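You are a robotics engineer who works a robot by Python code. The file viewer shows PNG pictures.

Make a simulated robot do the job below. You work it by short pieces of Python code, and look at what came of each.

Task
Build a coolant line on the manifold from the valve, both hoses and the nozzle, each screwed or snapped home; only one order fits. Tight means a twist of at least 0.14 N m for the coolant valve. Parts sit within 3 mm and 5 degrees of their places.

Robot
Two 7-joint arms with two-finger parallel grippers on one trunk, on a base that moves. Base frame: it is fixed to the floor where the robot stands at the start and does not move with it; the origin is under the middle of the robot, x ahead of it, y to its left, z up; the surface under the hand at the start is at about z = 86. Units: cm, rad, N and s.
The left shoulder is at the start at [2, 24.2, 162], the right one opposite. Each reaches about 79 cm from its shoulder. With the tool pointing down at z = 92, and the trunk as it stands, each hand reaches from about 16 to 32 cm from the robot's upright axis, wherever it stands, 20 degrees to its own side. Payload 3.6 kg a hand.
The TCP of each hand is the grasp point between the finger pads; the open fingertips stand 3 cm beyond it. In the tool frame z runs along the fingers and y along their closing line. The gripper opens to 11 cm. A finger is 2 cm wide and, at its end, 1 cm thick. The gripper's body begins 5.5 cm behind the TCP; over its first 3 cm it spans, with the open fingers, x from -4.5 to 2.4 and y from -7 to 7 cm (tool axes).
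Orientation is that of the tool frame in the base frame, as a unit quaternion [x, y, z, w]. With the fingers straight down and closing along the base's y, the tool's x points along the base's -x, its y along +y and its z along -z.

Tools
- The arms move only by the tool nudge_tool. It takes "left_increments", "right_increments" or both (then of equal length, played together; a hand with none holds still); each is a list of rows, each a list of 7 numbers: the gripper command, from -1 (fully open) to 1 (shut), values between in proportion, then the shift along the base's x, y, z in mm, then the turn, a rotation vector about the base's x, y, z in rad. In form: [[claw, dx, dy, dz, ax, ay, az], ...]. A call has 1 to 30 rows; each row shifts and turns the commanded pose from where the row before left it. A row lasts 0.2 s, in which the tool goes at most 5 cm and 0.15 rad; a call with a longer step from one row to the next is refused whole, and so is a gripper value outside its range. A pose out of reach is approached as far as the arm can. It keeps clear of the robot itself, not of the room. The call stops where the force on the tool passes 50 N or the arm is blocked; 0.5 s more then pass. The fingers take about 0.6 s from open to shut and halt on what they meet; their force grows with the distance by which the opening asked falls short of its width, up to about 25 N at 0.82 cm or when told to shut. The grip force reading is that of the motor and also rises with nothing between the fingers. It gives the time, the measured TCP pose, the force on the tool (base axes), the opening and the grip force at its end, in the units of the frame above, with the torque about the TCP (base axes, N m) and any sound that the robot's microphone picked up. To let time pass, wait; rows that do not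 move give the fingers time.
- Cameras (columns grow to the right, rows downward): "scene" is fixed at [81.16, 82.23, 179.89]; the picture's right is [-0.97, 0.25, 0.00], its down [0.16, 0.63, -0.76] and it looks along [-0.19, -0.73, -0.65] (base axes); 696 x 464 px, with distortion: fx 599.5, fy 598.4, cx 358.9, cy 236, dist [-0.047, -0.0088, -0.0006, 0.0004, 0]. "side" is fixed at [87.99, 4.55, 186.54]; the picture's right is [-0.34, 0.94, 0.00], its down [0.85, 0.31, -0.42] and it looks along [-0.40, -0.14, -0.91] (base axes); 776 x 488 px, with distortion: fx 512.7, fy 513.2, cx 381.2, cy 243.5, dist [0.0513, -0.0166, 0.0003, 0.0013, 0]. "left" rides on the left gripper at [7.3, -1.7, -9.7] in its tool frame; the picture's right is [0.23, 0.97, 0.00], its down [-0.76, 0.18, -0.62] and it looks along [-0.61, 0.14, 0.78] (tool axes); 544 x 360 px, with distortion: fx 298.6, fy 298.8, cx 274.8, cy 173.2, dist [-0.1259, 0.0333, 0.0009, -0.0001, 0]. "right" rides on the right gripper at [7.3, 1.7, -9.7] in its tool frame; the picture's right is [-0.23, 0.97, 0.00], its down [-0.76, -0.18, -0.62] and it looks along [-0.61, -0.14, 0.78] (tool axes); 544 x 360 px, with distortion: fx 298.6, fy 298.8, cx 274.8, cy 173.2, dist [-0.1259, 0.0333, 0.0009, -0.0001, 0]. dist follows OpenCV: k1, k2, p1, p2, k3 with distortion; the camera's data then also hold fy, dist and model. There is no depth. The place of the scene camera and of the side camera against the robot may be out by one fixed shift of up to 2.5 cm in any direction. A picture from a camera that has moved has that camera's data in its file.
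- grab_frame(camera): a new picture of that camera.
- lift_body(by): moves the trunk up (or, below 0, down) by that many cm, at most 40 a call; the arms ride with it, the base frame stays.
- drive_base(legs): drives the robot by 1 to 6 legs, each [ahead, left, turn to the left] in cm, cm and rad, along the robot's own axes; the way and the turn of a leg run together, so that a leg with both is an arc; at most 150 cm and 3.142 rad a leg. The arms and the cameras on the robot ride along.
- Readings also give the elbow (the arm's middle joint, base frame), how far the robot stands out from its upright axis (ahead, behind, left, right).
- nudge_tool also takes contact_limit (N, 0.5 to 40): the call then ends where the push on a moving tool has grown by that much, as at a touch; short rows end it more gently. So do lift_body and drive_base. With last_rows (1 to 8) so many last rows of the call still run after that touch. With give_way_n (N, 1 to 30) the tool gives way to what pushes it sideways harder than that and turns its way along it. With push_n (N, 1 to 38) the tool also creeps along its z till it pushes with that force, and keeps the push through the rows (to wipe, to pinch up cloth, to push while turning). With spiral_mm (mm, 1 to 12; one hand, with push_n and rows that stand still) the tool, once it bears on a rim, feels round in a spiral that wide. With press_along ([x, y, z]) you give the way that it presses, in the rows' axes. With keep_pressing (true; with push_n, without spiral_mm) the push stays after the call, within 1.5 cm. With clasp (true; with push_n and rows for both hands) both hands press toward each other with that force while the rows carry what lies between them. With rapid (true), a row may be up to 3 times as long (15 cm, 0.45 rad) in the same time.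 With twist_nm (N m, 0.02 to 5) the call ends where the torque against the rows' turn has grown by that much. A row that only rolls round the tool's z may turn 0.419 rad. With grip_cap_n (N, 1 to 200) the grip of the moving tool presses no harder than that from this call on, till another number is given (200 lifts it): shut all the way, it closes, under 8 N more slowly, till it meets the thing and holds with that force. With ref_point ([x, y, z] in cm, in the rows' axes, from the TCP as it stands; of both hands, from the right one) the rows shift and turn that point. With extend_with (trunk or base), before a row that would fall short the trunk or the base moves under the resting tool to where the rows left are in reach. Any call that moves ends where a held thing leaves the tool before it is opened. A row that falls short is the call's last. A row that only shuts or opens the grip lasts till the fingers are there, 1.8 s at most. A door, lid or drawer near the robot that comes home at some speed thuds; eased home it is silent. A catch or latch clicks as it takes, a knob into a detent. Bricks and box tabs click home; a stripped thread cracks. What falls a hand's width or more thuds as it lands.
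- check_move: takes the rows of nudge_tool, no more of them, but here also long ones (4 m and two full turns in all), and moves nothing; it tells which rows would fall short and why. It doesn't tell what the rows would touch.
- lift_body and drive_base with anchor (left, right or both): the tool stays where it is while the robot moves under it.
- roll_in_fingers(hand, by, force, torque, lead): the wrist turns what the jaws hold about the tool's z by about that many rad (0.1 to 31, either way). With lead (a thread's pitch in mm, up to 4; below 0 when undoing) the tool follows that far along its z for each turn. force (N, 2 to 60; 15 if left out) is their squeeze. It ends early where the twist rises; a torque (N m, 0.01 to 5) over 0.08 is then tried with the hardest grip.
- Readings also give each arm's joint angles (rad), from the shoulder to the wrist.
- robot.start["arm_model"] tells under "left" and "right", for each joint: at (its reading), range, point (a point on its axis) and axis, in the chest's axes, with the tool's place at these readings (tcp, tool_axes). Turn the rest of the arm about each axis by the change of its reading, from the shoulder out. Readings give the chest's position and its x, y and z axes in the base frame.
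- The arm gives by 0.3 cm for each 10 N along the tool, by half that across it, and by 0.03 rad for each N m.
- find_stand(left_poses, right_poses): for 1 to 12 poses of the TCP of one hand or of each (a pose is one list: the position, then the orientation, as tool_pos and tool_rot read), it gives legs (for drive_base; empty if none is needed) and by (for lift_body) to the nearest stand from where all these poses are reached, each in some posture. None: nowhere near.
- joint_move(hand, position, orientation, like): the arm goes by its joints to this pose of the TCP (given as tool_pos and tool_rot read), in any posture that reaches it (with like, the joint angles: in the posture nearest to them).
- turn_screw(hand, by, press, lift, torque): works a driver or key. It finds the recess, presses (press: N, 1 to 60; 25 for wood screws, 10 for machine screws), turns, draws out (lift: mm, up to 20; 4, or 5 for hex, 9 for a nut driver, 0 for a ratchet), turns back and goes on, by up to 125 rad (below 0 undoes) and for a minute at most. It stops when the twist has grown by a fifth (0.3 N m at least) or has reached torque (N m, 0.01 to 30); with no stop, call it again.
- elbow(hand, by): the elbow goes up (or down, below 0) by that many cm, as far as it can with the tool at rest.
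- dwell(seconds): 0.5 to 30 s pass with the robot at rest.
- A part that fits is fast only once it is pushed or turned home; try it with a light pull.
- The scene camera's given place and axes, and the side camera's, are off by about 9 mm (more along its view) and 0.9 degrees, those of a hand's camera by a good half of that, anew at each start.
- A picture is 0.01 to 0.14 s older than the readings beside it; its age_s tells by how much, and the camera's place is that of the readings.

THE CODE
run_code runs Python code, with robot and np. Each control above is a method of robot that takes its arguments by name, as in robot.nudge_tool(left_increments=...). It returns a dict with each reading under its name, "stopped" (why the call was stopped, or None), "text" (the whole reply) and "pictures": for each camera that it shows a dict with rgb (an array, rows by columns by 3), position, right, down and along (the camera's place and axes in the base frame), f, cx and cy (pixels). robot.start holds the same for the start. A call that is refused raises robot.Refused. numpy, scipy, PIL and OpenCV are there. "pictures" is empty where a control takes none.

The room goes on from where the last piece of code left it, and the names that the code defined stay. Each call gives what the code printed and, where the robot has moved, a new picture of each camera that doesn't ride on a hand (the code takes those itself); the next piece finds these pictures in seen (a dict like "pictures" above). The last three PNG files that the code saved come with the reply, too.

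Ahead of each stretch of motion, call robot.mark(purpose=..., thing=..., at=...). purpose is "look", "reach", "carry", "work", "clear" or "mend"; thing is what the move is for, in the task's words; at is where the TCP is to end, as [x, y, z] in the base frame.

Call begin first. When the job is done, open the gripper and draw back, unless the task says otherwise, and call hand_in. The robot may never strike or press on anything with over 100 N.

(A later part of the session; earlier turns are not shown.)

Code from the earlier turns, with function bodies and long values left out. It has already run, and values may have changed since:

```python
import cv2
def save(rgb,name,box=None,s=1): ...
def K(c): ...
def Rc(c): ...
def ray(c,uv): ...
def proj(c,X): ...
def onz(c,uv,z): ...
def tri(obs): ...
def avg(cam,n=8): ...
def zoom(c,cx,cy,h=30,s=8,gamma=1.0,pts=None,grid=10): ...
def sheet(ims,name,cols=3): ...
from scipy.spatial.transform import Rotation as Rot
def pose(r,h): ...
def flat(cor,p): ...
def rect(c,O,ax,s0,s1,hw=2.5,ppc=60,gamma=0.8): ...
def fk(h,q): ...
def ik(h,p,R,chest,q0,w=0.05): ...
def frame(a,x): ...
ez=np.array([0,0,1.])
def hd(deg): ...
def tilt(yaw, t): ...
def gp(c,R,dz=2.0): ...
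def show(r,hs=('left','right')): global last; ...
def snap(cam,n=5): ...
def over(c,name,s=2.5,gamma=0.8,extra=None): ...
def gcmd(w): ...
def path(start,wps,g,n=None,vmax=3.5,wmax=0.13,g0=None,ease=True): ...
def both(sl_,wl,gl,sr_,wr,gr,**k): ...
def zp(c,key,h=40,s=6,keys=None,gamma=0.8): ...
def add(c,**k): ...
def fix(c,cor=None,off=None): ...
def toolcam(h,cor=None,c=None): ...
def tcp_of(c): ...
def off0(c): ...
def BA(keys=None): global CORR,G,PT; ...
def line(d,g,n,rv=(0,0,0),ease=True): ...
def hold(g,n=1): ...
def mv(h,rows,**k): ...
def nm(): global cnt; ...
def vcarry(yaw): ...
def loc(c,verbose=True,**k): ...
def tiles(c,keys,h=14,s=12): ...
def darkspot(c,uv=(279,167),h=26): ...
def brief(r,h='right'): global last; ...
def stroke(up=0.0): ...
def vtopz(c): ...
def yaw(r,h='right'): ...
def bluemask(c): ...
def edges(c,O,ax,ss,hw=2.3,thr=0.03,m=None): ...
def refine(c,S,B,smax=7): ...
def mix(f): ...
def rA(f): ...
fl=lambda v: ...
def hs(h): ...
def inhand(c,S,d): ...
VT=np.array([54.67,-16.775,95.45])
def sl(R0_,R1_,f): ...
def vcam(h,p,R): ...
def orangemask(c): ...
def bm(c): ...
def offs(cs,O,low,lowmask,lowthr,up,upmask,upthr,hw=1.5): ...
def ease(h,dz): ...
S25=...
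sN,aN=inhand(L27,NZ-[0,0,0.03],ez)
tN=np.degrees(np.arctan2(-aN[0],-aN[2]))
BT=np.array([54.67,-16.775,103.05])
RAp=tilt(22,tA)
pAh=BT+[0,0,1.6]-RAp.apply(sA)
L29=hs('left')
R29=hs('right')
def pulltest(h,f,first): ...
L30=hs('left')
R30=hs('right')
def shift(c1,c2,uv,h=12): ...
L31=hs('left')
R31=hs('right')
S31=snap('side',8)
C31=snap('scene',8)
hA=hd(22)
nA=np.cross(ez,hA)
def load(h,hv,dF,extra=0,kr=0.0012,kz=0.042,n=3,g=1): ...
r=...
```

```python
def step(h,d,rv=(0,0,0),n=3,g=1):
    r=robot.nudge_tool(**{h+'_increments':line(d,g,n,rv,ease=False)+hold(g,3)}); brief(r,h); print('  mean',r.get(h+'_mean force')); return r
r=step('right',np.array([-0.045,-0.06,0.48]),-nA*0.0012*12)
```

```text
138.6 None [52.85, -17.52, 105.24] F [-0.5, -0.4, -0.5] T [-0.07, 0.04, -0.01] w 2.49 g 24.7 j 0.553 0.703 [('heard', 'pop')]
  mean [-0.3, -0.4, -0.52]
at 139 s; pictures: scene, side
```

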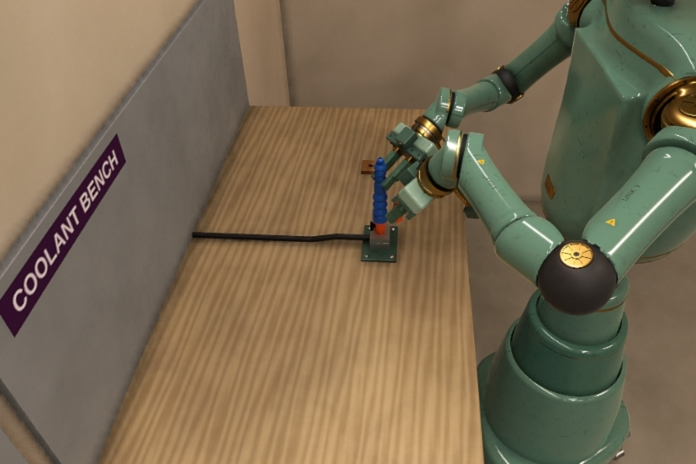

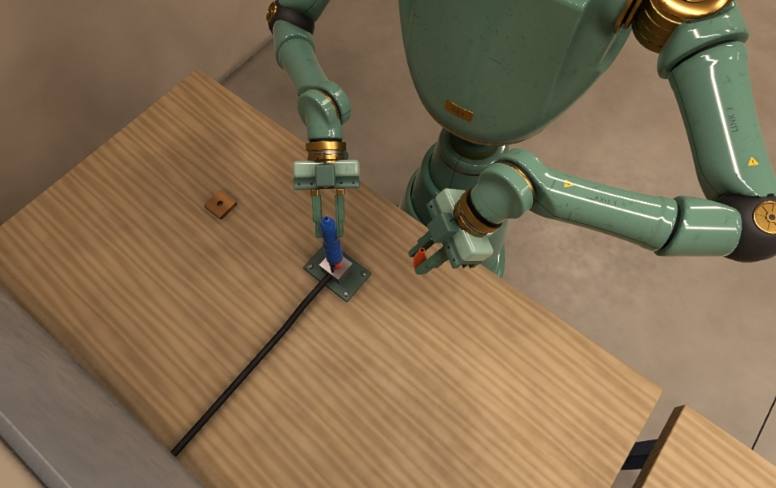

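```python
L32=hs('left');R32=hs('right'); print(tcp_of(R32)[0],last['chest position'],last['right_tool_rot'])
def prof(c):
    e,n=edges(c,VT,ez,[-4.6,-1.2,-1],hw=1.4,thr=0.3,m=orangemask(c)); print(c['name'],n,e.T,edges(c,VT,ez,[1,1.5,3,5,7,15,16.6])[0].T,sep='\n')
print(edges(L32,VT,ez,[-1.5,-1,0.6,2.6,4.6,12.6,14.2])[0].T); print(edges(L29,VT,ez,[-1.5,-1,0.6,2.6,4.6,12.6,14.2])[0].T)
r=mv('right',line([0,0,2.5],1,5))
L33=hs('left');R33=hs('right');S33=snap('side',8);C33=snap('scene',8); print(tcp_of(R33)[0])
for c in (L33,C33,S33): prof(c)
print(edges(R33,VT,ez,[7,9,13.6,15.1])[0].T)
sheet([rect(c,VT,ez,-5,18,ppc=42) for c in (L32,L33,R33,C33,S33)],nm(),5)
```

```text
[ 52.774 -17.509 105.386] [10.75, 0.47, 133.95] [-0.165, 0.858, 0.093, 0.478]
[[-1.5   -1.     0.6    2.6    4.6   12.6   14.2  ]
 [ 0.115  0.1    0.095  0.1    0.11   0.145  0.14 ]
 [ 3.03   3.     3.07   3.06   3.08   2.63   1.38 ]]
[[-1.5   -1.     0.6    2.6    4.6   12.6   14.2  ]
 [ 0.07   0.045  0.04   0.02   0.02  -0.005 -0.02 ]
 [ 3.02   3.01   3.06   3.06   3.06   2.63   1.38 ]]
t 139.9 stopped None
  right [52.84, -17.64, 107.64] [-0.164, 0.858, 0.093, 0.479] F [0.0, -0.8, -0.3] T [-0.02, 0.0, -0.01] w 2.49 g 24.9 q [0.476, 0.56, -0.791, 2.1, 0.675, -1.14, 0.735] el [16.19, -41.28, 109.88]
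   right joints allow a turn about the tool's z of [2.094, -5.411]
   stops so far 1
  chest [10.76, 0.48, 133.95] [9.19, 0.97, -0.245]
[ 52.791 -17.655 107.785]
left
[ 0.963  0.269 -0.   ]
[[-4.6   -1.2   -1.   ]
 [ 0.325  0.025  0.025]
 [ 2.05   2.23   2.29 ]]
[[ 1.     1.5    3.     5.     7.    15.    16.6  ]
 [ 0.07   0.08   0.055  0.07   0.07   0.095  0.1  ]
 [ 3.     3.     3.05   3.06   3.08   2.63   1.38 ]]
scene
[ 0.963 -0.269  0.   ]
[[-4.6  -1.2  -1.  ]
 [-0.02  0.03  0.04]
 [ 2.46  2.14  2.08]]
[[ 1.     1.5    3.     5.     7.    15.    16.6  ]
 [-0.01  -0.015  0.015  0.015  0.035 -0.205 -0.15 ]
 [ 3.     2.99   3.01   2.97   3.03   3.05   1.76 ]]
side
[ 0.548 -0.837  0.   ]
[[-4.6  ]
 [-0.075]
 [ 2.33 ]]
[[ 1.     1.5    3.     5.     7.    15.    16.6  ]
 [ 0.01   0.03   0.03  -0.015 -0.04   0.07   0.105]
 [ 3.14   3.2    3.12   2.97   2.94   2.86   2.09 ]]
[[ 7.     9.    13.6   15.1  ]
 [-0.13  -0.15  -0.125 -0.14 ]
 [ 3.16   2.58   2.55   2.54 ]]
at 140 s; pictures: scene, side, p45.png
```

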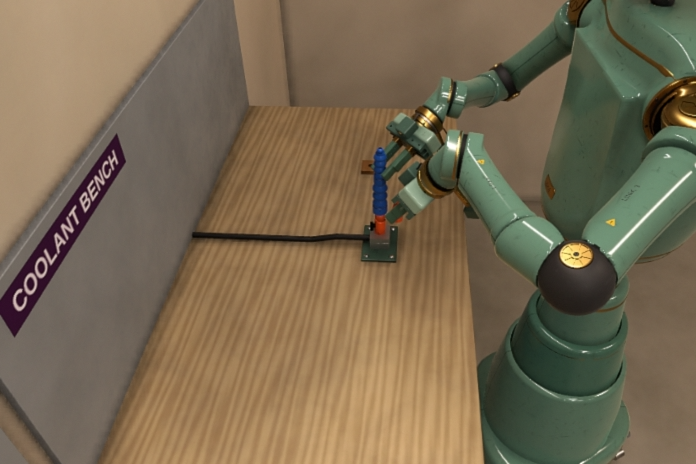

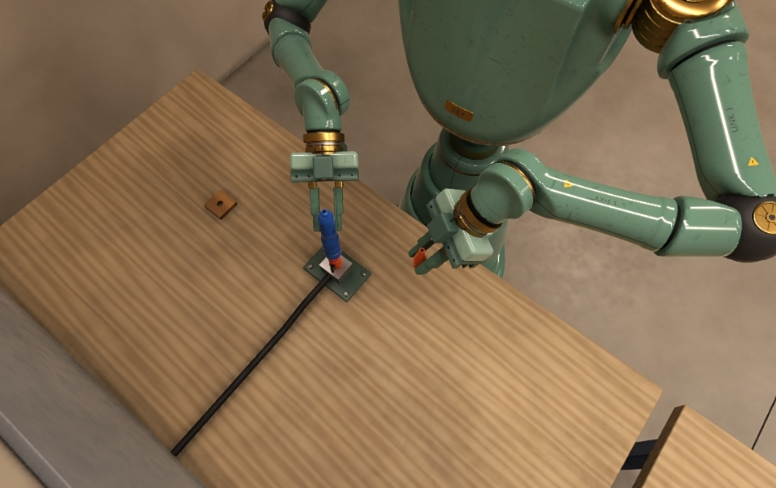

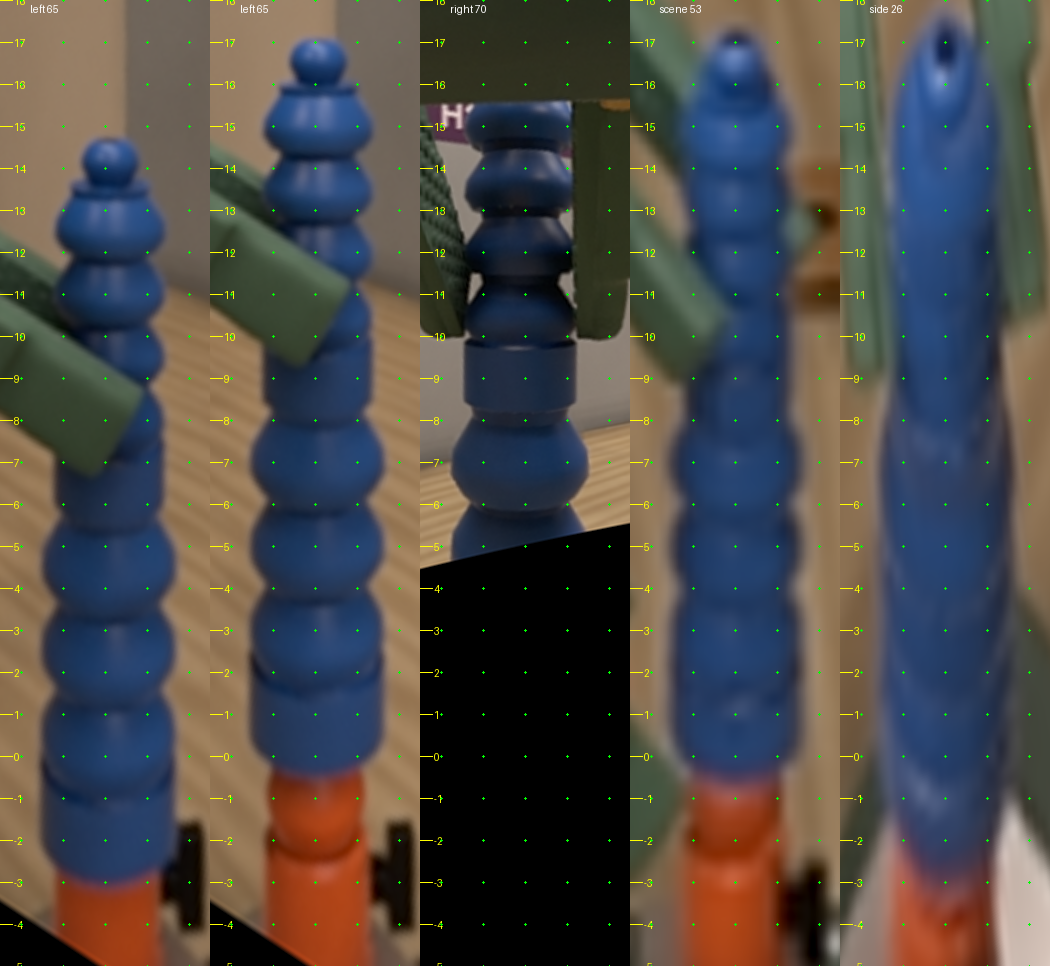

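```python
print(edges(S25,VT,ez,[-1.4,-0.9,0.6,2.6,4.6])[0].T)
J=VT-[0,0,1.5]
def bend(r,h,J=J):
    F=np.array(r.get(h+'_mean force',r[h+'_wrist_force'])); M=np.array(r[h+'_wrist_torque'])+np.cross(np.array(r[h+'_tool_pos'])-J,F)/100; print('  M',M); return M
r=mv('right',line(-0.08*hA+[0,-0.02,-0.25],1,1)+line([0,0,-2.0],1,6),contact_limit=7)
if not r['stopped']:
    dF=13
    r=step('right',hA*0.007*dF+[0,0,-0.042*dF-0.2],nA*0.0012*dF,n=5); bend(r,'right')
```

```text
[[-1.4   -0.9    0.6    2.6    4.6  ]
 [-0.17  -0.11  -0.03   0.005 -0.07 ]
 [ 3.26   3.34   3.22   3.25   3.14 ]]
t 141.8 stopped None
  right [52.59, -17.6, 105.61] [-0.164, 0.857, 0.094, 0.48] F [1.3, 1.0, 0.6] T [0.06, -0.18, 0.01] w 2.49 g 24.8 q [0.436, 0.559, -0.801, 2.061, 0.616, -1.061, 0.703] el [14.93, -40.98, 109.16]
   right joints allow a turn about the tool's z of [2.094, -5.585]
   stops so far 1
  chest [10.77, 0.48, 133.96] [9.19, 0.97, -0.245]
143.6 None [52.74, -17.66, 105.44] F [-0.4, -1.1, 14.0] T [0.08, -0.25, -0.01] w 2.49 g 24.5 j 0.553 0.702 [('heard', 'snap')]
  mean [-0.51, -0.89, 13.31]
  M [ 0.064 -0.052  0.003]
at 144 s; pictures: scene, side
```

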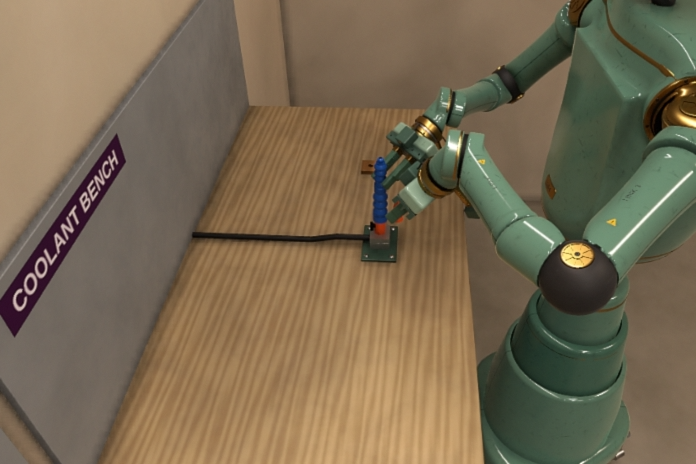

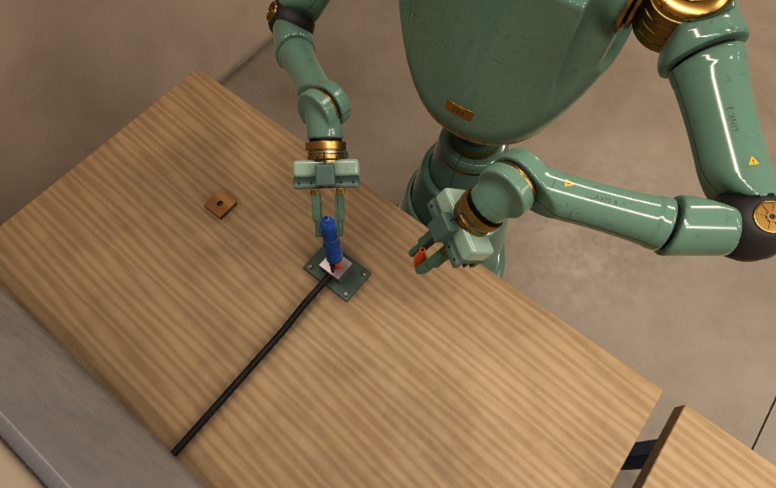

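```python
def unload(h,hv,r,targets,kx=0.007,kr=0.0012,kz=0.042):
    for t in targets:
        F=np.array(r[h+'_mean force']); M=np.array(r[h+'_wrist_torque'])+np.cross(np.array(r[h+'_tool_pos'])-J,F)/100
        L=(r[h+'_tool_pos'][2]-J[2])/100; Fe=0.5*np.array([M[1],-M[0],0])/L+0.5*F*[1,1,0]
        dF=t-F[2]
        if np.hypot(*M[:2])>0.25: dF=0
        r=step(h,hv*kx*dF+[0,0,-kz*dF]+0.02*Fe,np.cross(ez,hv)*kr*dF,n=3); bend(r,h)
        if 'heard' in r or r[h+'_mean force'][2]<-2.0: break
    return r
r=unload('right',hA,r,[7,1.5,-2.8])
```

```text
144.9 None [52.71, -17.65, 105.44] F [1.7, -1.1, 6.9] T [0.13, -0.28, 0.01] w 2.49 g 24.9 j 0.553 0.702 []
  mean [0.93, -0.57, 6.76]
  M [ 0.136 -0.041  0.029]
146.2 None [52.74, -17.55, 105.39] F [1.0, 0.7, 2.3] T [0.08, -0.12, -0.04] w 2.49 g 25.4 j 0.56 0.696 []
  mean [0.65, 0.47, 3.04]
  M [ 0.003  0.013 -0.044]
147.5 None [52.77, -17.51, 105.4] F [1.2, 0.0, -6.3] T [-0.04, -0.08, -0.02] w 2.49 g 24.8 j 0.557 0.7 []
  mean [1.23, 0.09, -4.49]
  M [-0.017 -0.024 -0.013]
at 148 s; pictures: scene, side
```

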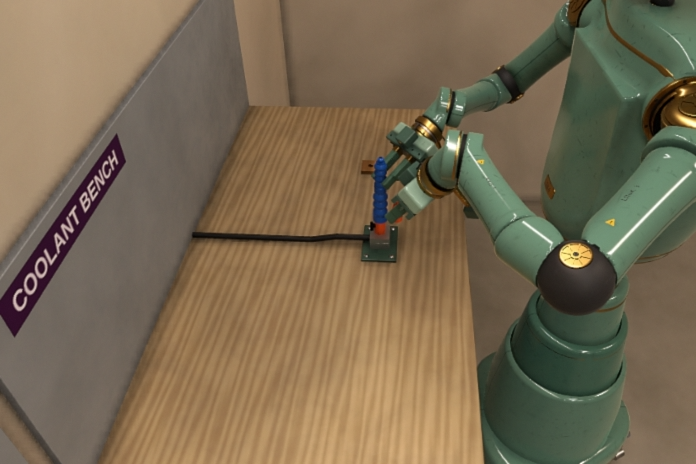

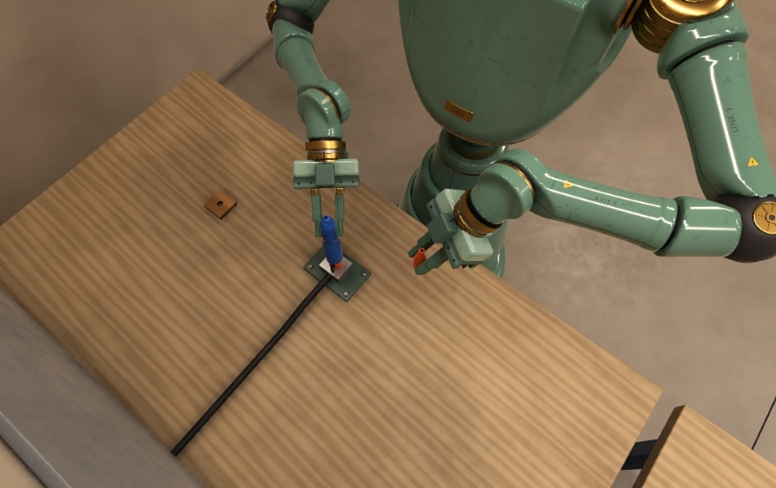

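```python
AT=np.array([54.67,-16.775,110.2])
pr,Rr=pose(last,'right'); pl,Rl=pose(last,'left'); g=gcmd(4.6)
pc=pr-4.6*hA+[0,0,1.5]; pw=np.array([46,-32.5,108.5])
RNp=tilt(-52,tN); pNh=AT+[0,0,1.5]-RNp.apply(sN); print(pNh)
print(proj(vcam('right',pw,RAp),[AT-[0,0,8],AT,AT+[0,0,3],AT+[0,0,7]]))
b1=hold(g,3)+line(pc-pr,g,3,ease=False)
b2=path((pc,Rr),[(pw,RAp)],g,n=7)+hold(g,6)
a2=hold(1,2)+path((pl,Rl),[((pl+pNh)/2*[1,1,0]+[0,0,pNh[2]+0.3],RNp),(pNh,RNp)],1,n=11)
t=robot.check_move(left_increments=hold(1,6)+a2,right_increments=b1+b2)['text']; print(t)
if 'every row' in t:
    robot.mark(purpose='clear',thing='thin hose',at=fl(pc))
    r=mv('right',b1)
    if not r['stopped'] and 'heard' not in r:
        robot.mark(purpose='carry',thing='nozzle',at=fl(pNh-[0,0,2.6]))
        r=show(robot.nudge_tool(left_increments=a2,right_increments=b2))
    L34=hs('left');R34=hs('right'); print(tcp_of(L34)[0]-pNh)
    sheet([rect(L34,AT,ez,-5,8,ppc=65),rect(R34,AT,ez,-5,8,ppc=65)],nm(),5)
    err=offs((L34,R34),AT,[-0.7,-0.6,-0.5],bm,0.03,[1.9,2.2],orangemask,0.3); print(err)
    for c in (L34,R34): print(edges(c,AT,ez,[2,6.4,6.7],hw=1.3,thr=0.3,m=orangemask(c))[0].T,edges(c,AT,ez,[-6.7,-3.6,-2.1])[0].T,sep='\n')
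```

```text
[ 54.076 -16.014 114.945]
[[414.235  46.364]
 [429.731 141.015]
 [434.442 175.644]
 [439.763 220.275]]
every row is in reach
t 150.3 stopped None
  right [48.39, -19.33, 107.02] [-0.165, 0.858, 0.093, 0.478] F [1.2, -0.6, -0.2] T [-0.01, 0.04, 0.01] w 4.61 g 0.0 q [0.349, 0.682, -0.752, 2.239, 0.637, -1.103, 0.756] el [11.62, -43.67, 110.28]
   right joints allow a turn about the tool's z of [2.443, -5.411]
   stops so far 1
  chest [10.65, 0.51, 133.97] [9.19, 0.97, -0.245]
t 153.3 stopped None
  left [54.02, -16.12, 115.03] [0.418, 0.858, -0.13, 0.269] F [-0.7, 0.2, 0.3] T [-0.07, 0.06, 0.0] w 2.09 g 24.8 q [1.424, 0.269, -1.463, 1.782, 1.375, -1.499, 1.321] el [49.29, 21.32, 128.22]
  right [45.84, -32.56, 108.53] [-0.166, 0.858, 0.094, 0.478] F [0.4, -0.1, -0.1] T [0.01, 0.04, -0.03] w 4.61 g 0.1 q [0.288, 1.166, -0.621, 2.208, 0.897, -0.641, 0.539] el [5.5, -52.14, 120.79]
   left joints allow a turn about the tool's z of [4.363, -1.745]
   right joints allow a turn about the tool's z of [2.967, -4.887]
   stops so far 1
  chest [10.62, 0.47, 133.97] [9.19, 0.97, -0.245]
[-0.069 -0.056  0.121]
left
[[-0.025 -0.04  -0.04 ]
 [ 1.41   1.32   1.3  ]]
[[-0.11 -0.08]
 [ 2.16  2.18]]
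right
[[0.055 0.06  0.06 ]
 [1.27  1.32  1.32 ]]
[[-0.02  -0.025]
 [ 2.08   2.09 ]]
[ 0.013 -0.098]
[[ 2.     6.4    6.7  ]
 [-0.095 -0.12  -0.115]
 [ 2.15   0.82   0.77 ]]
[[-3.6   -2.1  ]
 [-0.025 -0.03 ]
 [ 2.53   2.56 ]]
[[ 2.  ]
 [-0.02]
 [ 2.1 ]]
[[-6.7   -3.6   -2.1  ]
 [-0.005  0.015  0.03 ]
 [ 2.57   2.57   2.6  ]]
at 153 s; pictures: scene, side, p46.png
```

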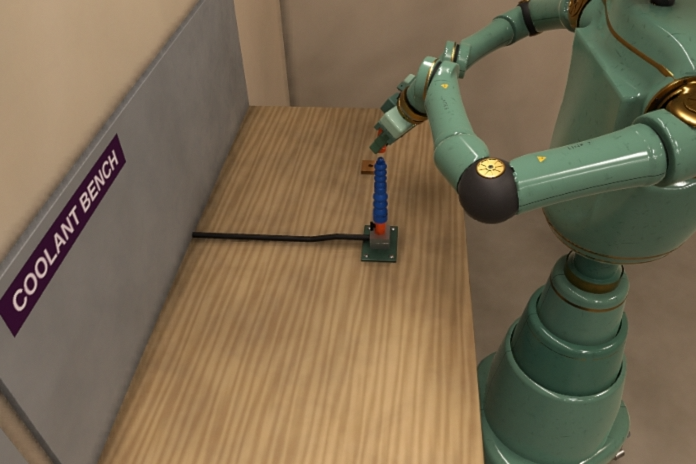

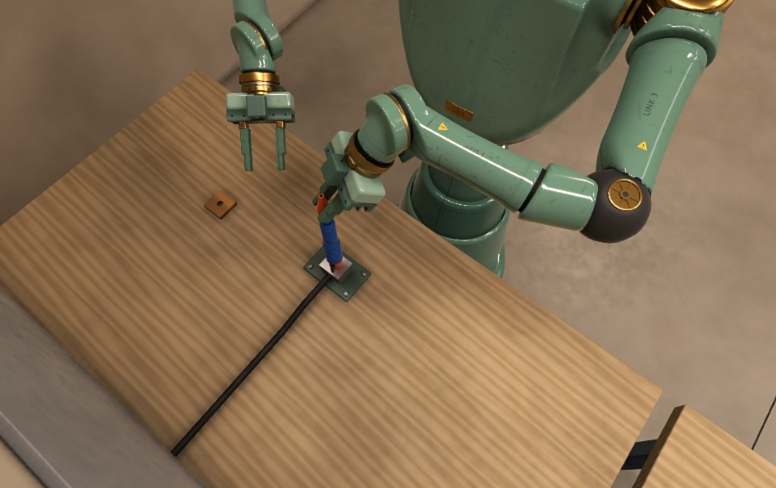

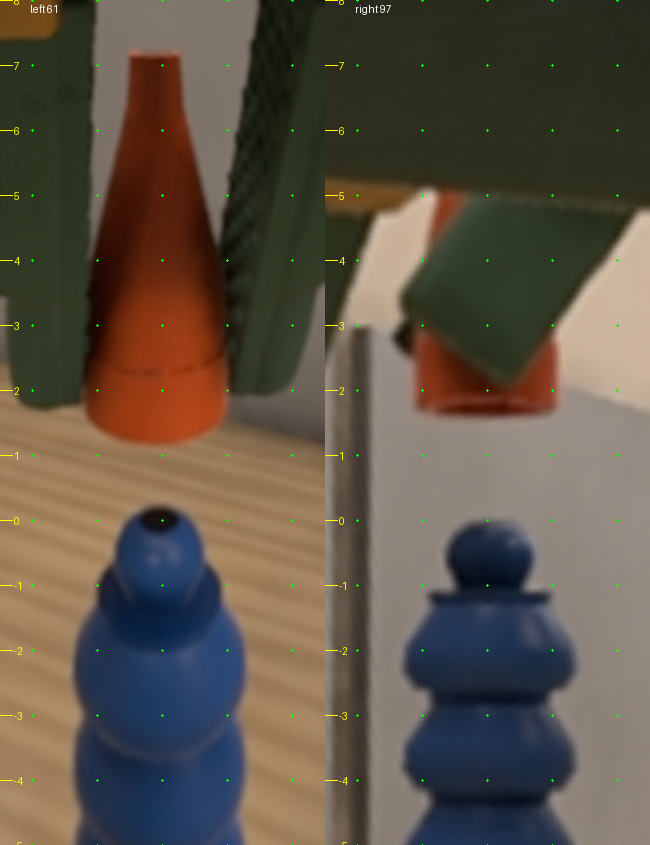

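```python
robot.mark(purpose='work',thing='nozzle',at=fl(pNh-[0,0,2.7]))
r=mv('left',line([-0.013,0.098,-1.3],1,3,ease=False)+line([0,0,-1.25],1,5,ease=False)+hold(1,2),contact_limit=4); bend(r,'left')
L35=hs('left');R35=hs('right')
sheet([rect(L35,AT,ez,-5,6,ppc=65),rect(R35,AT,ez,-5,6,ppc=65)],nm(),5)
err=offs((L35,R35),AT,[-2.3,-2.1,-3.6],bm,0.03,[-0.65,-0.5],orangemask,0.3); print(err)
```

```text
t 155.7 stopped stopped in row 10 (left hand): the force on the tool changed by as much as was asked; the commanded pose now lies on the row's line, as far along as the tool got
  left [54.0, -16.0, 112.57] [0.419, 0.857, -0.131, 0.27] F [-0.1, 0.2, 1.6] T [-0.03, -0.03, -0.01] w 2.09 g 24.3 q [1.377, 0.271, -1.48, 1.773, 1.311, -1.464, 1.311] el [49.14, 21.52, 126.7]
   left_mean force [0.93, 0.27, 4.38]
   right_mean force [-0.52, -0.11, 0.4]
   left joints allow a turn about the tool's z of [4.887, -1.745]
   stops so far 1
   stopped in row 10 (left hand) the force on the tool changed by as much as was asked; the commanded pose now lies on the row's line, as far along as the tool got
  chest [10.74, 0.35, 133.94] [9.19, 0.97, -0.245]
  M [-0.046  0.173 -0.019]
left
[[-0.075 -0.07  -0.07 ]
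 [ 2.55   2.54   2.54 ]]
[[-0.105 -0.105]
 [ 2.11   2.15 ]]
right
[[0.03  0.02  0.005]
 [2.58  2.62  2.57 ]]
[[0.02  0.025]
 [1.2   2.03 ]]
[-0.027 -0.02 ]
at 156 s; pictures: scene, side, p47.png
```

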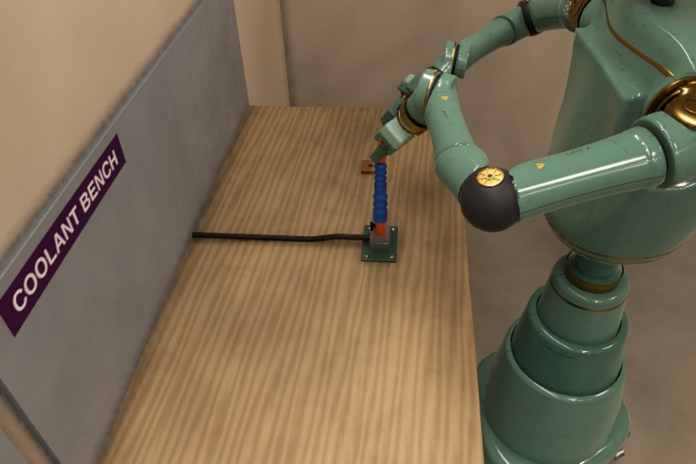

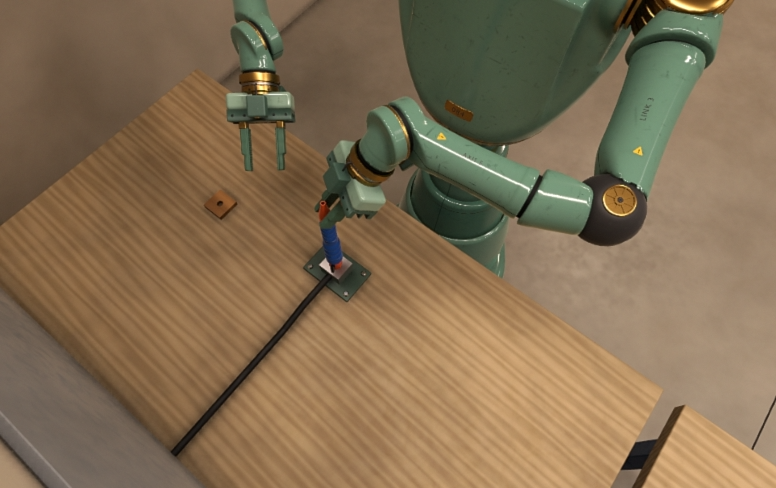

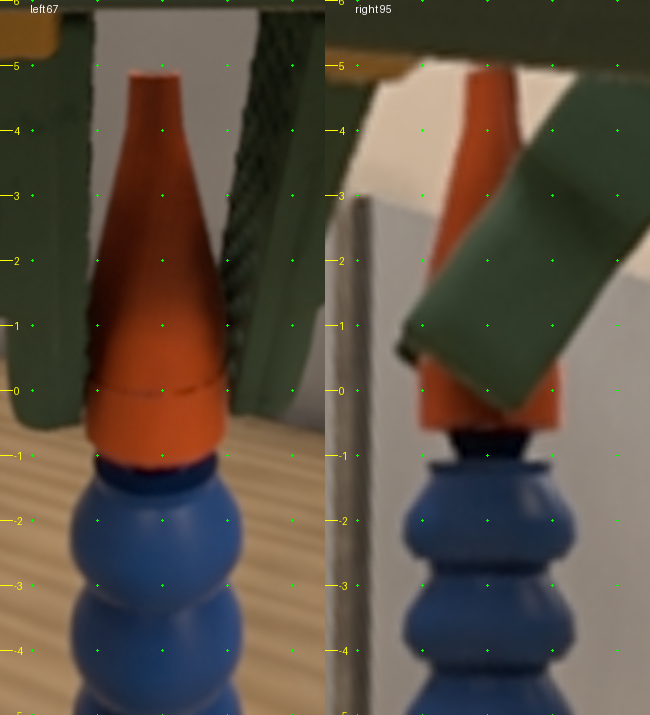

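```python
hN=hd(-52); comp=np.array([0.003,0.001,0])
def fstep(r,t,F=None,kz=0.04):
    h='left'; F=np.array(r[h+'_mean force']) if F is None else F
    M=np.array(r[h+'_wrist_torque'])+np.cross(np.array(r[h+'_tool_pos'])-J,F)/100
    L=(r[h+'_tool_pos'][2]-J[2])/100; Fe=0.6*np.array([M[1],-M[0],0])/L+0.4*F*[1,1,0]
    dF=t-F[2]
    if np.hypot(*M[:2])>0.27: dF=0
    r=step(h,comp*dF+[0,0,-kz*dF]+0.02*Fe,np.cross(ez,hN)*0.0006*dF,n=2); bend(r,h); return r
r=fstep(r,6,np.array([0.6,0.3,1.6]))
for t in (9.5,13,16):
    if 'heard' in r: break
    r=fstep(r,t)
L36=hs('left');R36=hs('right')
sheet([rect(L36,AT,ez,-5,6,ppc=65),rect(R36,AT,ez,-5,6,ppc=65)],nm(),5)
```

```text
156.8 None [54.01, -16.0, 112.56] F [0.3, 0.3, 5.4] T [-0.03, -0.01, -0.02] w 2.09 g 24.6 j 0.271 1.309 []
  mean [-0.1, 0.49, 5.52]
  M [-0.078  0.008 -0.022]
157.9 None [54.0, -16.0, 112.56] F [-0.5, 0.8, 7.9] T [-0.1, -0.05, 0.03] w 2.09 g 24.9 j 0.271 1.309 []
  mean [0.32, 0.87, 7.35]
  M [-0.205  0.059  0.022]
159.0 None [53.94, -15.87, 112.52] F [-0.4, 0.4, 11.0] T [-0.1, -0.05, 0.01] w 2.09 g 24.7 j 0.271 1.307 []
  mean [0.31, 0.15, 10.9]
  M [-0.029  0.087  0.006]
160.1 None [53.9, -15.82, 112.43] F [-0.2, 0.6, 13.6] T [-0.13, -0.12, 0.04] w 2.09 g 24.2 j 0.272 1.307 []
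  mean [-0.02, 0.14, 12.72]
  M [-0.034 -0.026  0.039]
at 160 s; pictures: scene, side, p48.png
```

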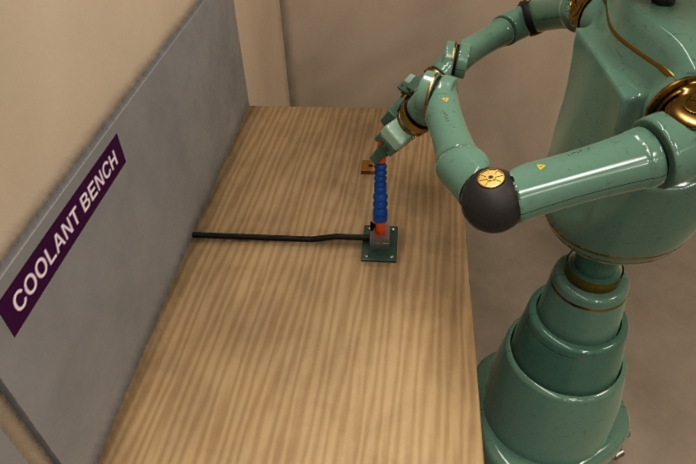

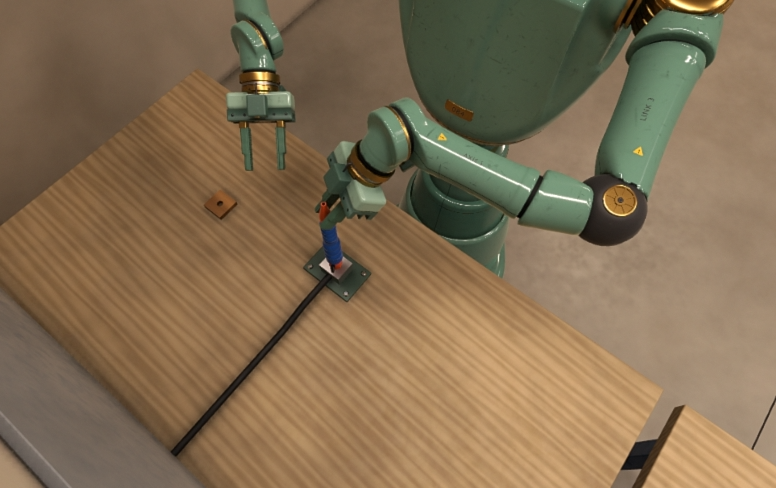

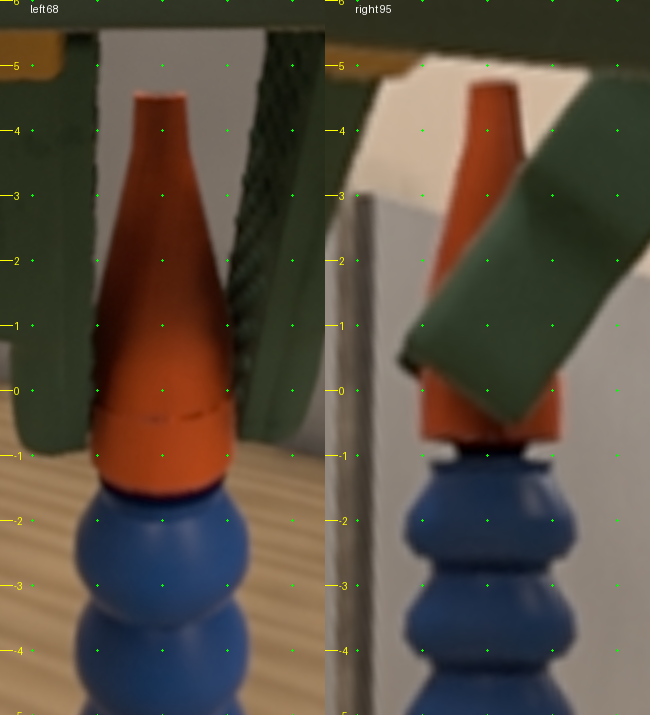

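```python
for i in range(4):
    r=fstep(r,r['left_mean force'][2]+5)
    if 'heard' in r or r['left_mean force'][2]>22: break
L37=hs('left');R37=hs('right')
sheet([rect(L37,AT,ez,-5,6,ppc=65),rect(R37,AT,ez,-5,6,ppc=65)],nm(),5)
```

```text
161.2 None [53.97, -15.97, 112.13] F [0.9, -0.6, 11.4] T [-0.14, -0.14, 0.0] w 2.09 g 24.8 j 0.271 1.3 [('heard', 'snap')]
  mean [0.41, -0.46, 11.45]
  M [ 0.036  0.015 -0.   ]
at 161 s; pictures: scene, side, p49.png
```

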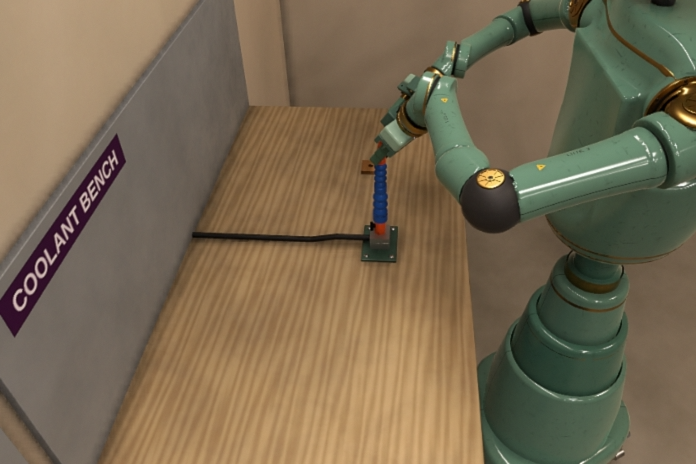

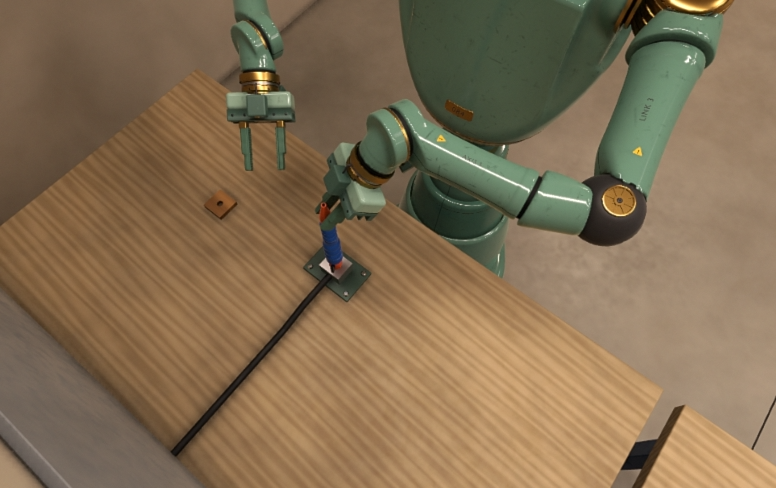

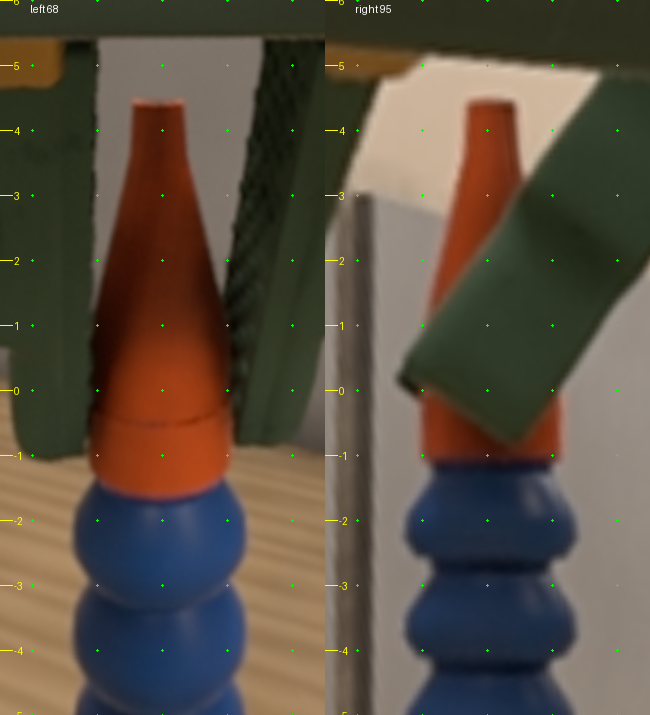

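```python
for t in (6.5,2,-2.5,-3):
    r=fstep(r,t,kz=0.036)
    if 'heard' in r or r['left_mean force'][2]<-1.9: break
L38=hs('left');R38=hs('right')
sheet([rect(R37,AT,ez,-10,6,ppc=55),rect(R38,AT,ez,-10,6,ppc=55)],nm(),5)
```

```text
162.3 None [53.96, -16.02, 112.13] F [0.4, -0.4, 7.2] T [-0.05, -0.04, -0.02] w 2.09 g 25.0 j 0.269 1.304 []
  mean [0.02, 0.15, 7.65]
  M [-0.02   0.018 -0.021]
163.4 None [53.98, -16.01, 112.13] F [-0.4, -0.5, 2.9] T [0.0, -0.06, -0.04] w 2.09 g 24.8 j 0.271 1.304 []
  mean [-0.1, 0.09, 3.65]
  M [ 0.012 -0.053 -0.04 ]
164.5 None [54.1, -16.07, 112.32] F [-0.1, -0.6, -1.5] T [-0.03, 0.0, 0.0] w 2.09 g 24.1 j 0.269 1.304 []
  mean [0.45, -0.35, -1.35]
  M [ 0.025  0.075 -0.001]
165.6 None [54.03, -15.94, 112.27] F [-1.2, 0.4, -0.3] T [-0.04, 0.0, 0.01] w 2.09 g 23.8 j 0.267 1.302 [('heard', 'pop')]
  mean [-0.16, 0.3, -0.98]
  M [-0.103 -0.036  0.009]
at 166 s; pictures: scene, side, p50.png
```

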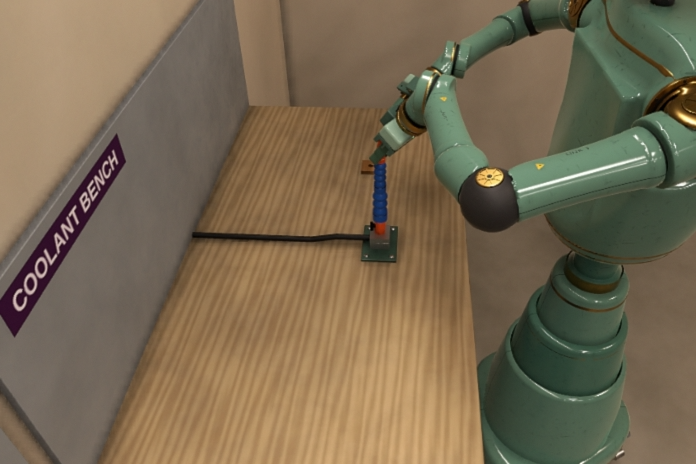

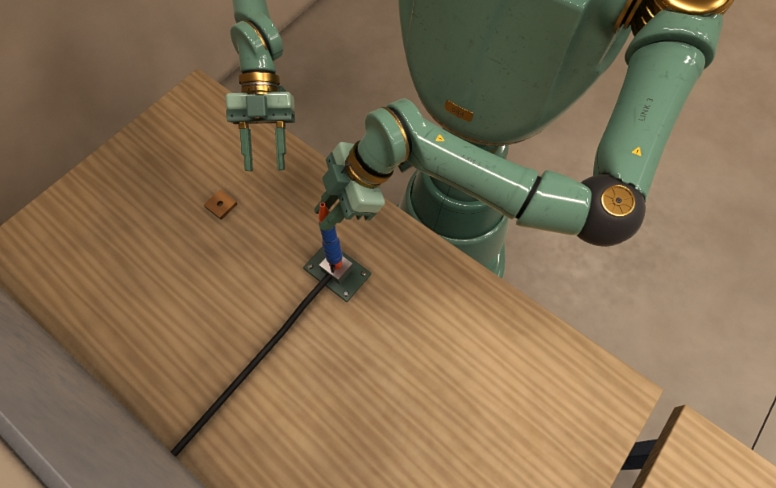

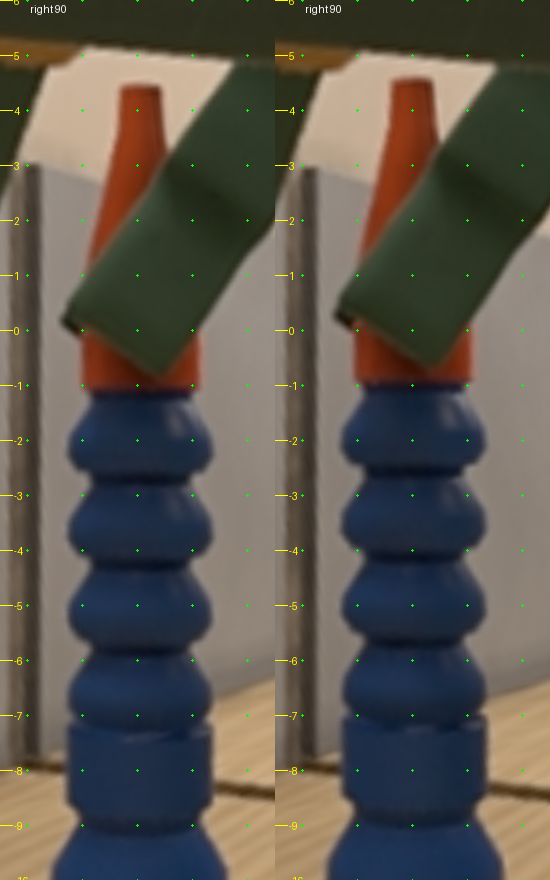

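```python
robot.mark(purpose='mend',thing='hoses and nozzle on the valve',at=fl(pNh-[0,0,2.75]))
r=mv('left',line([0,0,2.3],1,6))
L39=hs('left');R39=hs('right');S39=snap('side',8);C39=snap('scene',8)
for c in (C39,S39): prof(c)
for c,dz in ((R37,0),(R39,2.45),(L37,0),(L39,2.45)): e,n=edges(c,AT+[0,0,dz],ez,[-12.1,-10.1,-8,-6.7,-3.6,-2.1]); print(c['name'],n,e.T,sep='\n')
sheet([rect(c,VT,ez,-5,22,ppc=35) for c in (L39,R39,C39,S39)],nm(),5)
```

```text
t 167.2 stopped None
  left [54.16, -15.97, 114.71] [0.418, 0.859, -0.129, 0.267] F [-0.4, -0.1, -0.6] T [0.02, 0.0, 0.01] w 2.09 g 25.0 q [1.419, 0.269, -1.461, 1.778, 1.375, -1.499, 1.316] el [49.33, 21.19, 128.39]
   left joints allow a turn about the tool's z of [4.363, -1.745]
   stops so far 1
  chest [10.71, 0.33, 134.0] [9.19, 0.97, -0.245]
scene
[ 0.963 -0.269  0.   ]
[[-4.6   -1.2   -1.   ]
 [ 0.    -0.015 -0.02 ]
 [ 2.42   2.19   2.2  ]]
[[ 1.     1.5    3.     5.     7.    15.   ]
 [-0.09  -0.065 -0.08  -0.06  -0.035 -0.05 ]
 [ 3.02   3.01   3.02   2.98   2.99   2.36 ]]
side
[ 0.548 -0.837  0.   ]
[[-4.6 ]
 [-0.06]
 [ 2.34]]
[[ 1.     1.5    3.     5.     7.   ]
 [-0.095 -0.065 -0.03  -0.11  -0.09 ]
 [ 3.11   3.19   3.18   2.98   3.04 ]]
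right
[-0.678  0.735  0.   ]
[[-12.1   -10.1    -8.     -6.7    -3.6    -2.1  ]
 [ -1.18    0.02   -0.      0.005   0.03    0.035]
 [  0.68    3.08    2.54    2.55    2.58    2.59 ]]
right
[-0.678  0.735  0.   ]
[[-12.1   -10.1    -8.     -6.7    -3.6    -2.1  ]
 [  0.115   0.075   0.085   0.095   0.095   0.095]
 [  3.07    3.11    2.59    2.57    2.59    2.59 ]]
left
[ 0.707  0.708 -0.   ]
[[-8.    -6.7   -3.6   -2.1  ]
 [-0.005 -0.02  -0.02  -0.025]
 [ 2.49   2.54   2.54   2.55 ]]
left
[ 0.714  0.7   -0.   ]
[[-8.    -6.7   -3.6   -2.1  ]
 [ 0.13   0.115  0.105  0.1  ]
 [ 2.5    2.55   2.55   2.56 ]]
at 167 s; pictures: scene, side, p51.png
```

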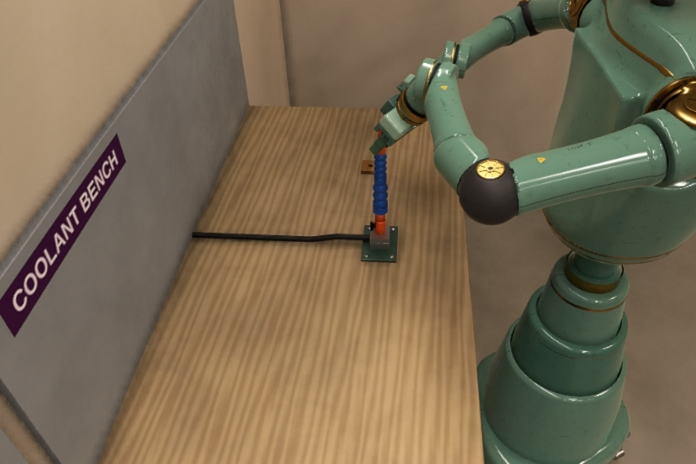

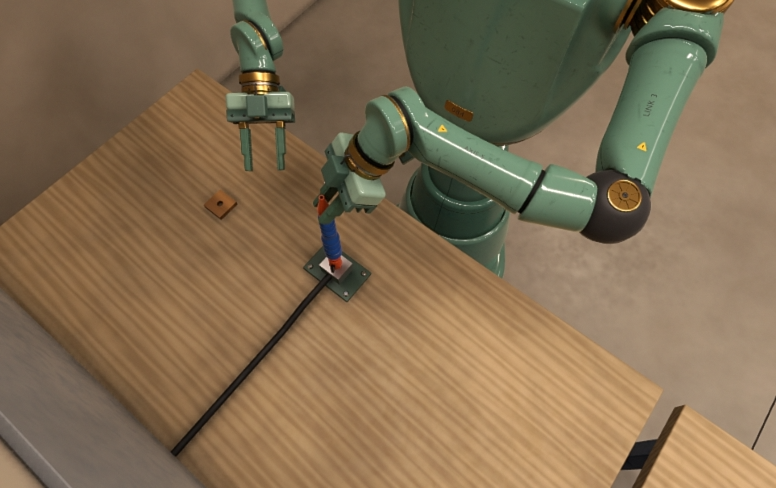

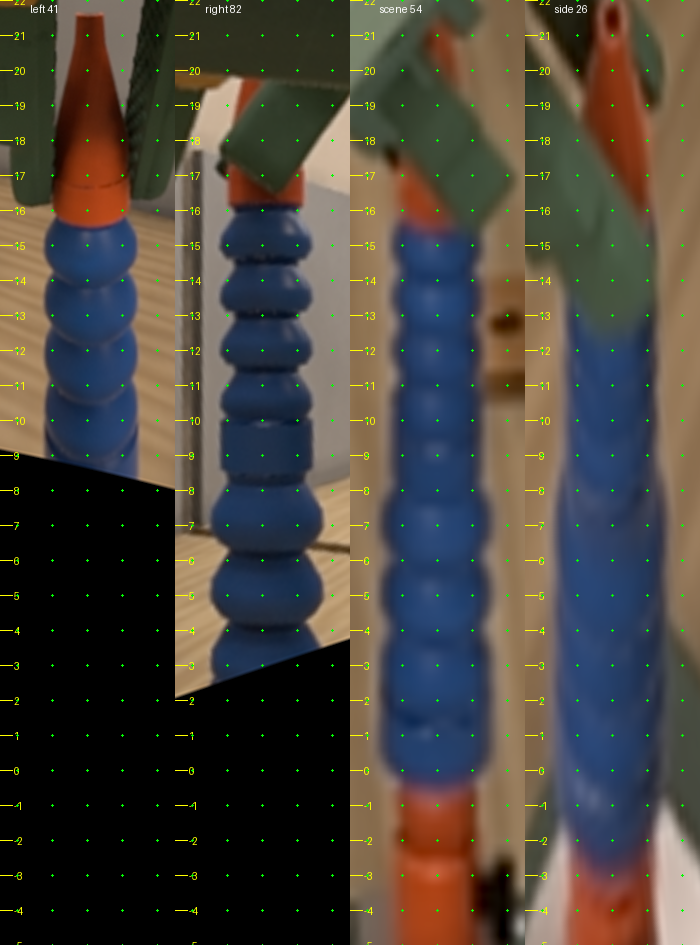

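```python
r=mv('left',line([0.03,-0.05,-0.25],1,1)+line([0,0,-1.95],1,7),contact_limit=5)
if not r['stopped']:
    r=step('left',comp*5+[0,0,-0.42],np.cross(ez,hN)*0.003,n=3); bend(r,'left')
    for i in range(4):
        if 'heard' in r or r['left_mean force'][2]>18: break
        r=fstep(r,r['left_mean force'][2]+5)
R40=hs('right');C40=snap('scene',8)
sheet([rect(c,VT,ez,-5,22,ppc=35) for c in (R37,R40,C40)],nm(),5)
```

```text
t 169.3 stopped None
  left [54.05, -15.96, 112.5] [0.418, 0.859, -0.129, 0.266] F [-0.8, 0.5, -0.4] T [0.05, 0.01, 0.02] w 2.09 g 24.8 q [1.375, 0.265, -1.48, 1.761, 1.316, -1.466, 1.302] el [48.64, 21.39, 126.56]
   left joints allow a turn about the tool's z of [4.887, -1.745]
   stops so far 1
  chest [10.71, 0.33, 134.0] [9.19, 0.97, -0.245]
170.6 None [54.03, -15.9, 112.28] F [0.2, 0.4, 3.5] T [-0.05, 0.02, 0.0] w 2.09 g 24.2 j 0.269 1.3 [('heard', 'snap')]
  mean [-0.61, 0.56, 3.25]
  M [-0.124 -0.071  0.002]
at 171 s; pictures: scene, side, p52.png
```

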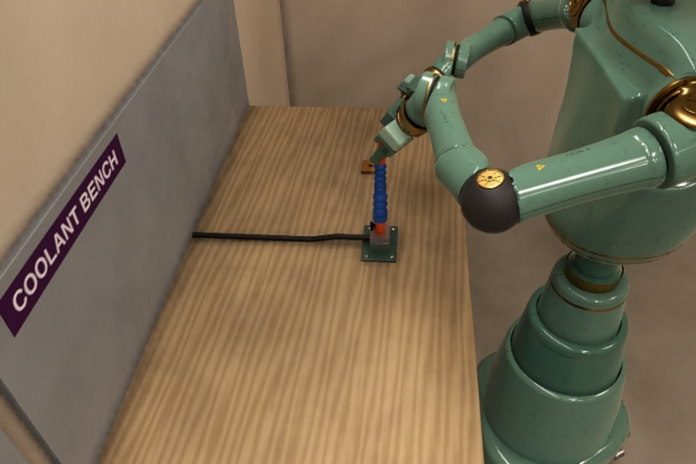

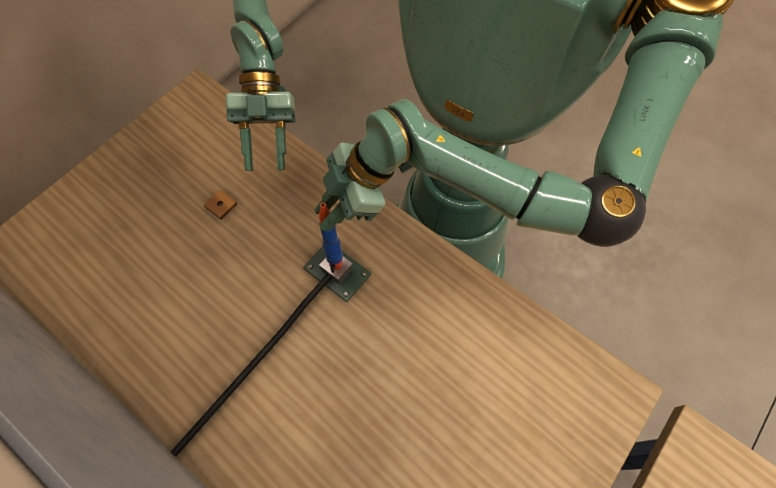

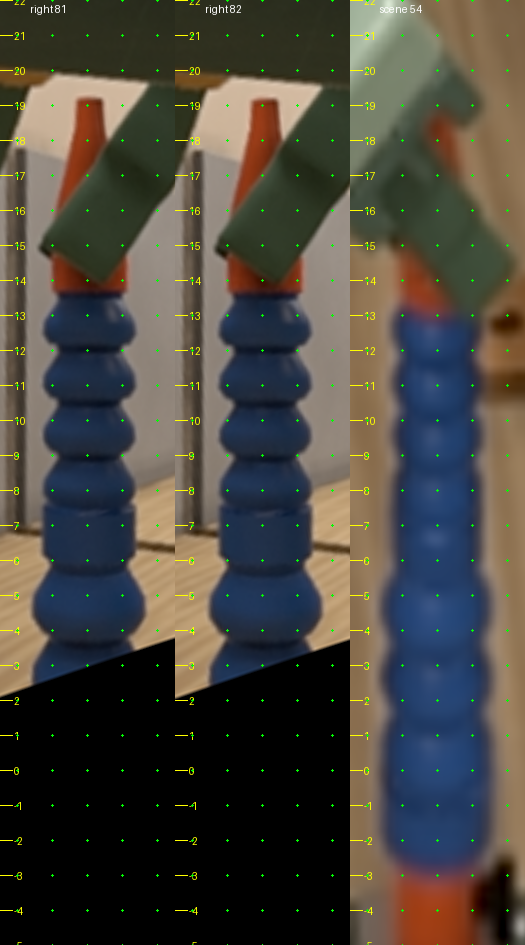

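```python
r=fstep(r,-1.8,kz=0.038)
R41=hs('right')
sheet([rect(c,AT,ez,-10,6,ppc=55) for c in (R37,R40,R41)],nm(),5)
```

```text
171.7 None [53.99, -15.92, 112.28] F [0.4, 0.1, -2.2] T [0.01, 0.0, 0.01] w 2.09 g 24.7 j 0.267 1.306 []
  mean [-0.16, 0.4, -1.41]
  M [-0.075 -0.039  0.009]
at 172 s; pictures: scene, side, p53.png
```

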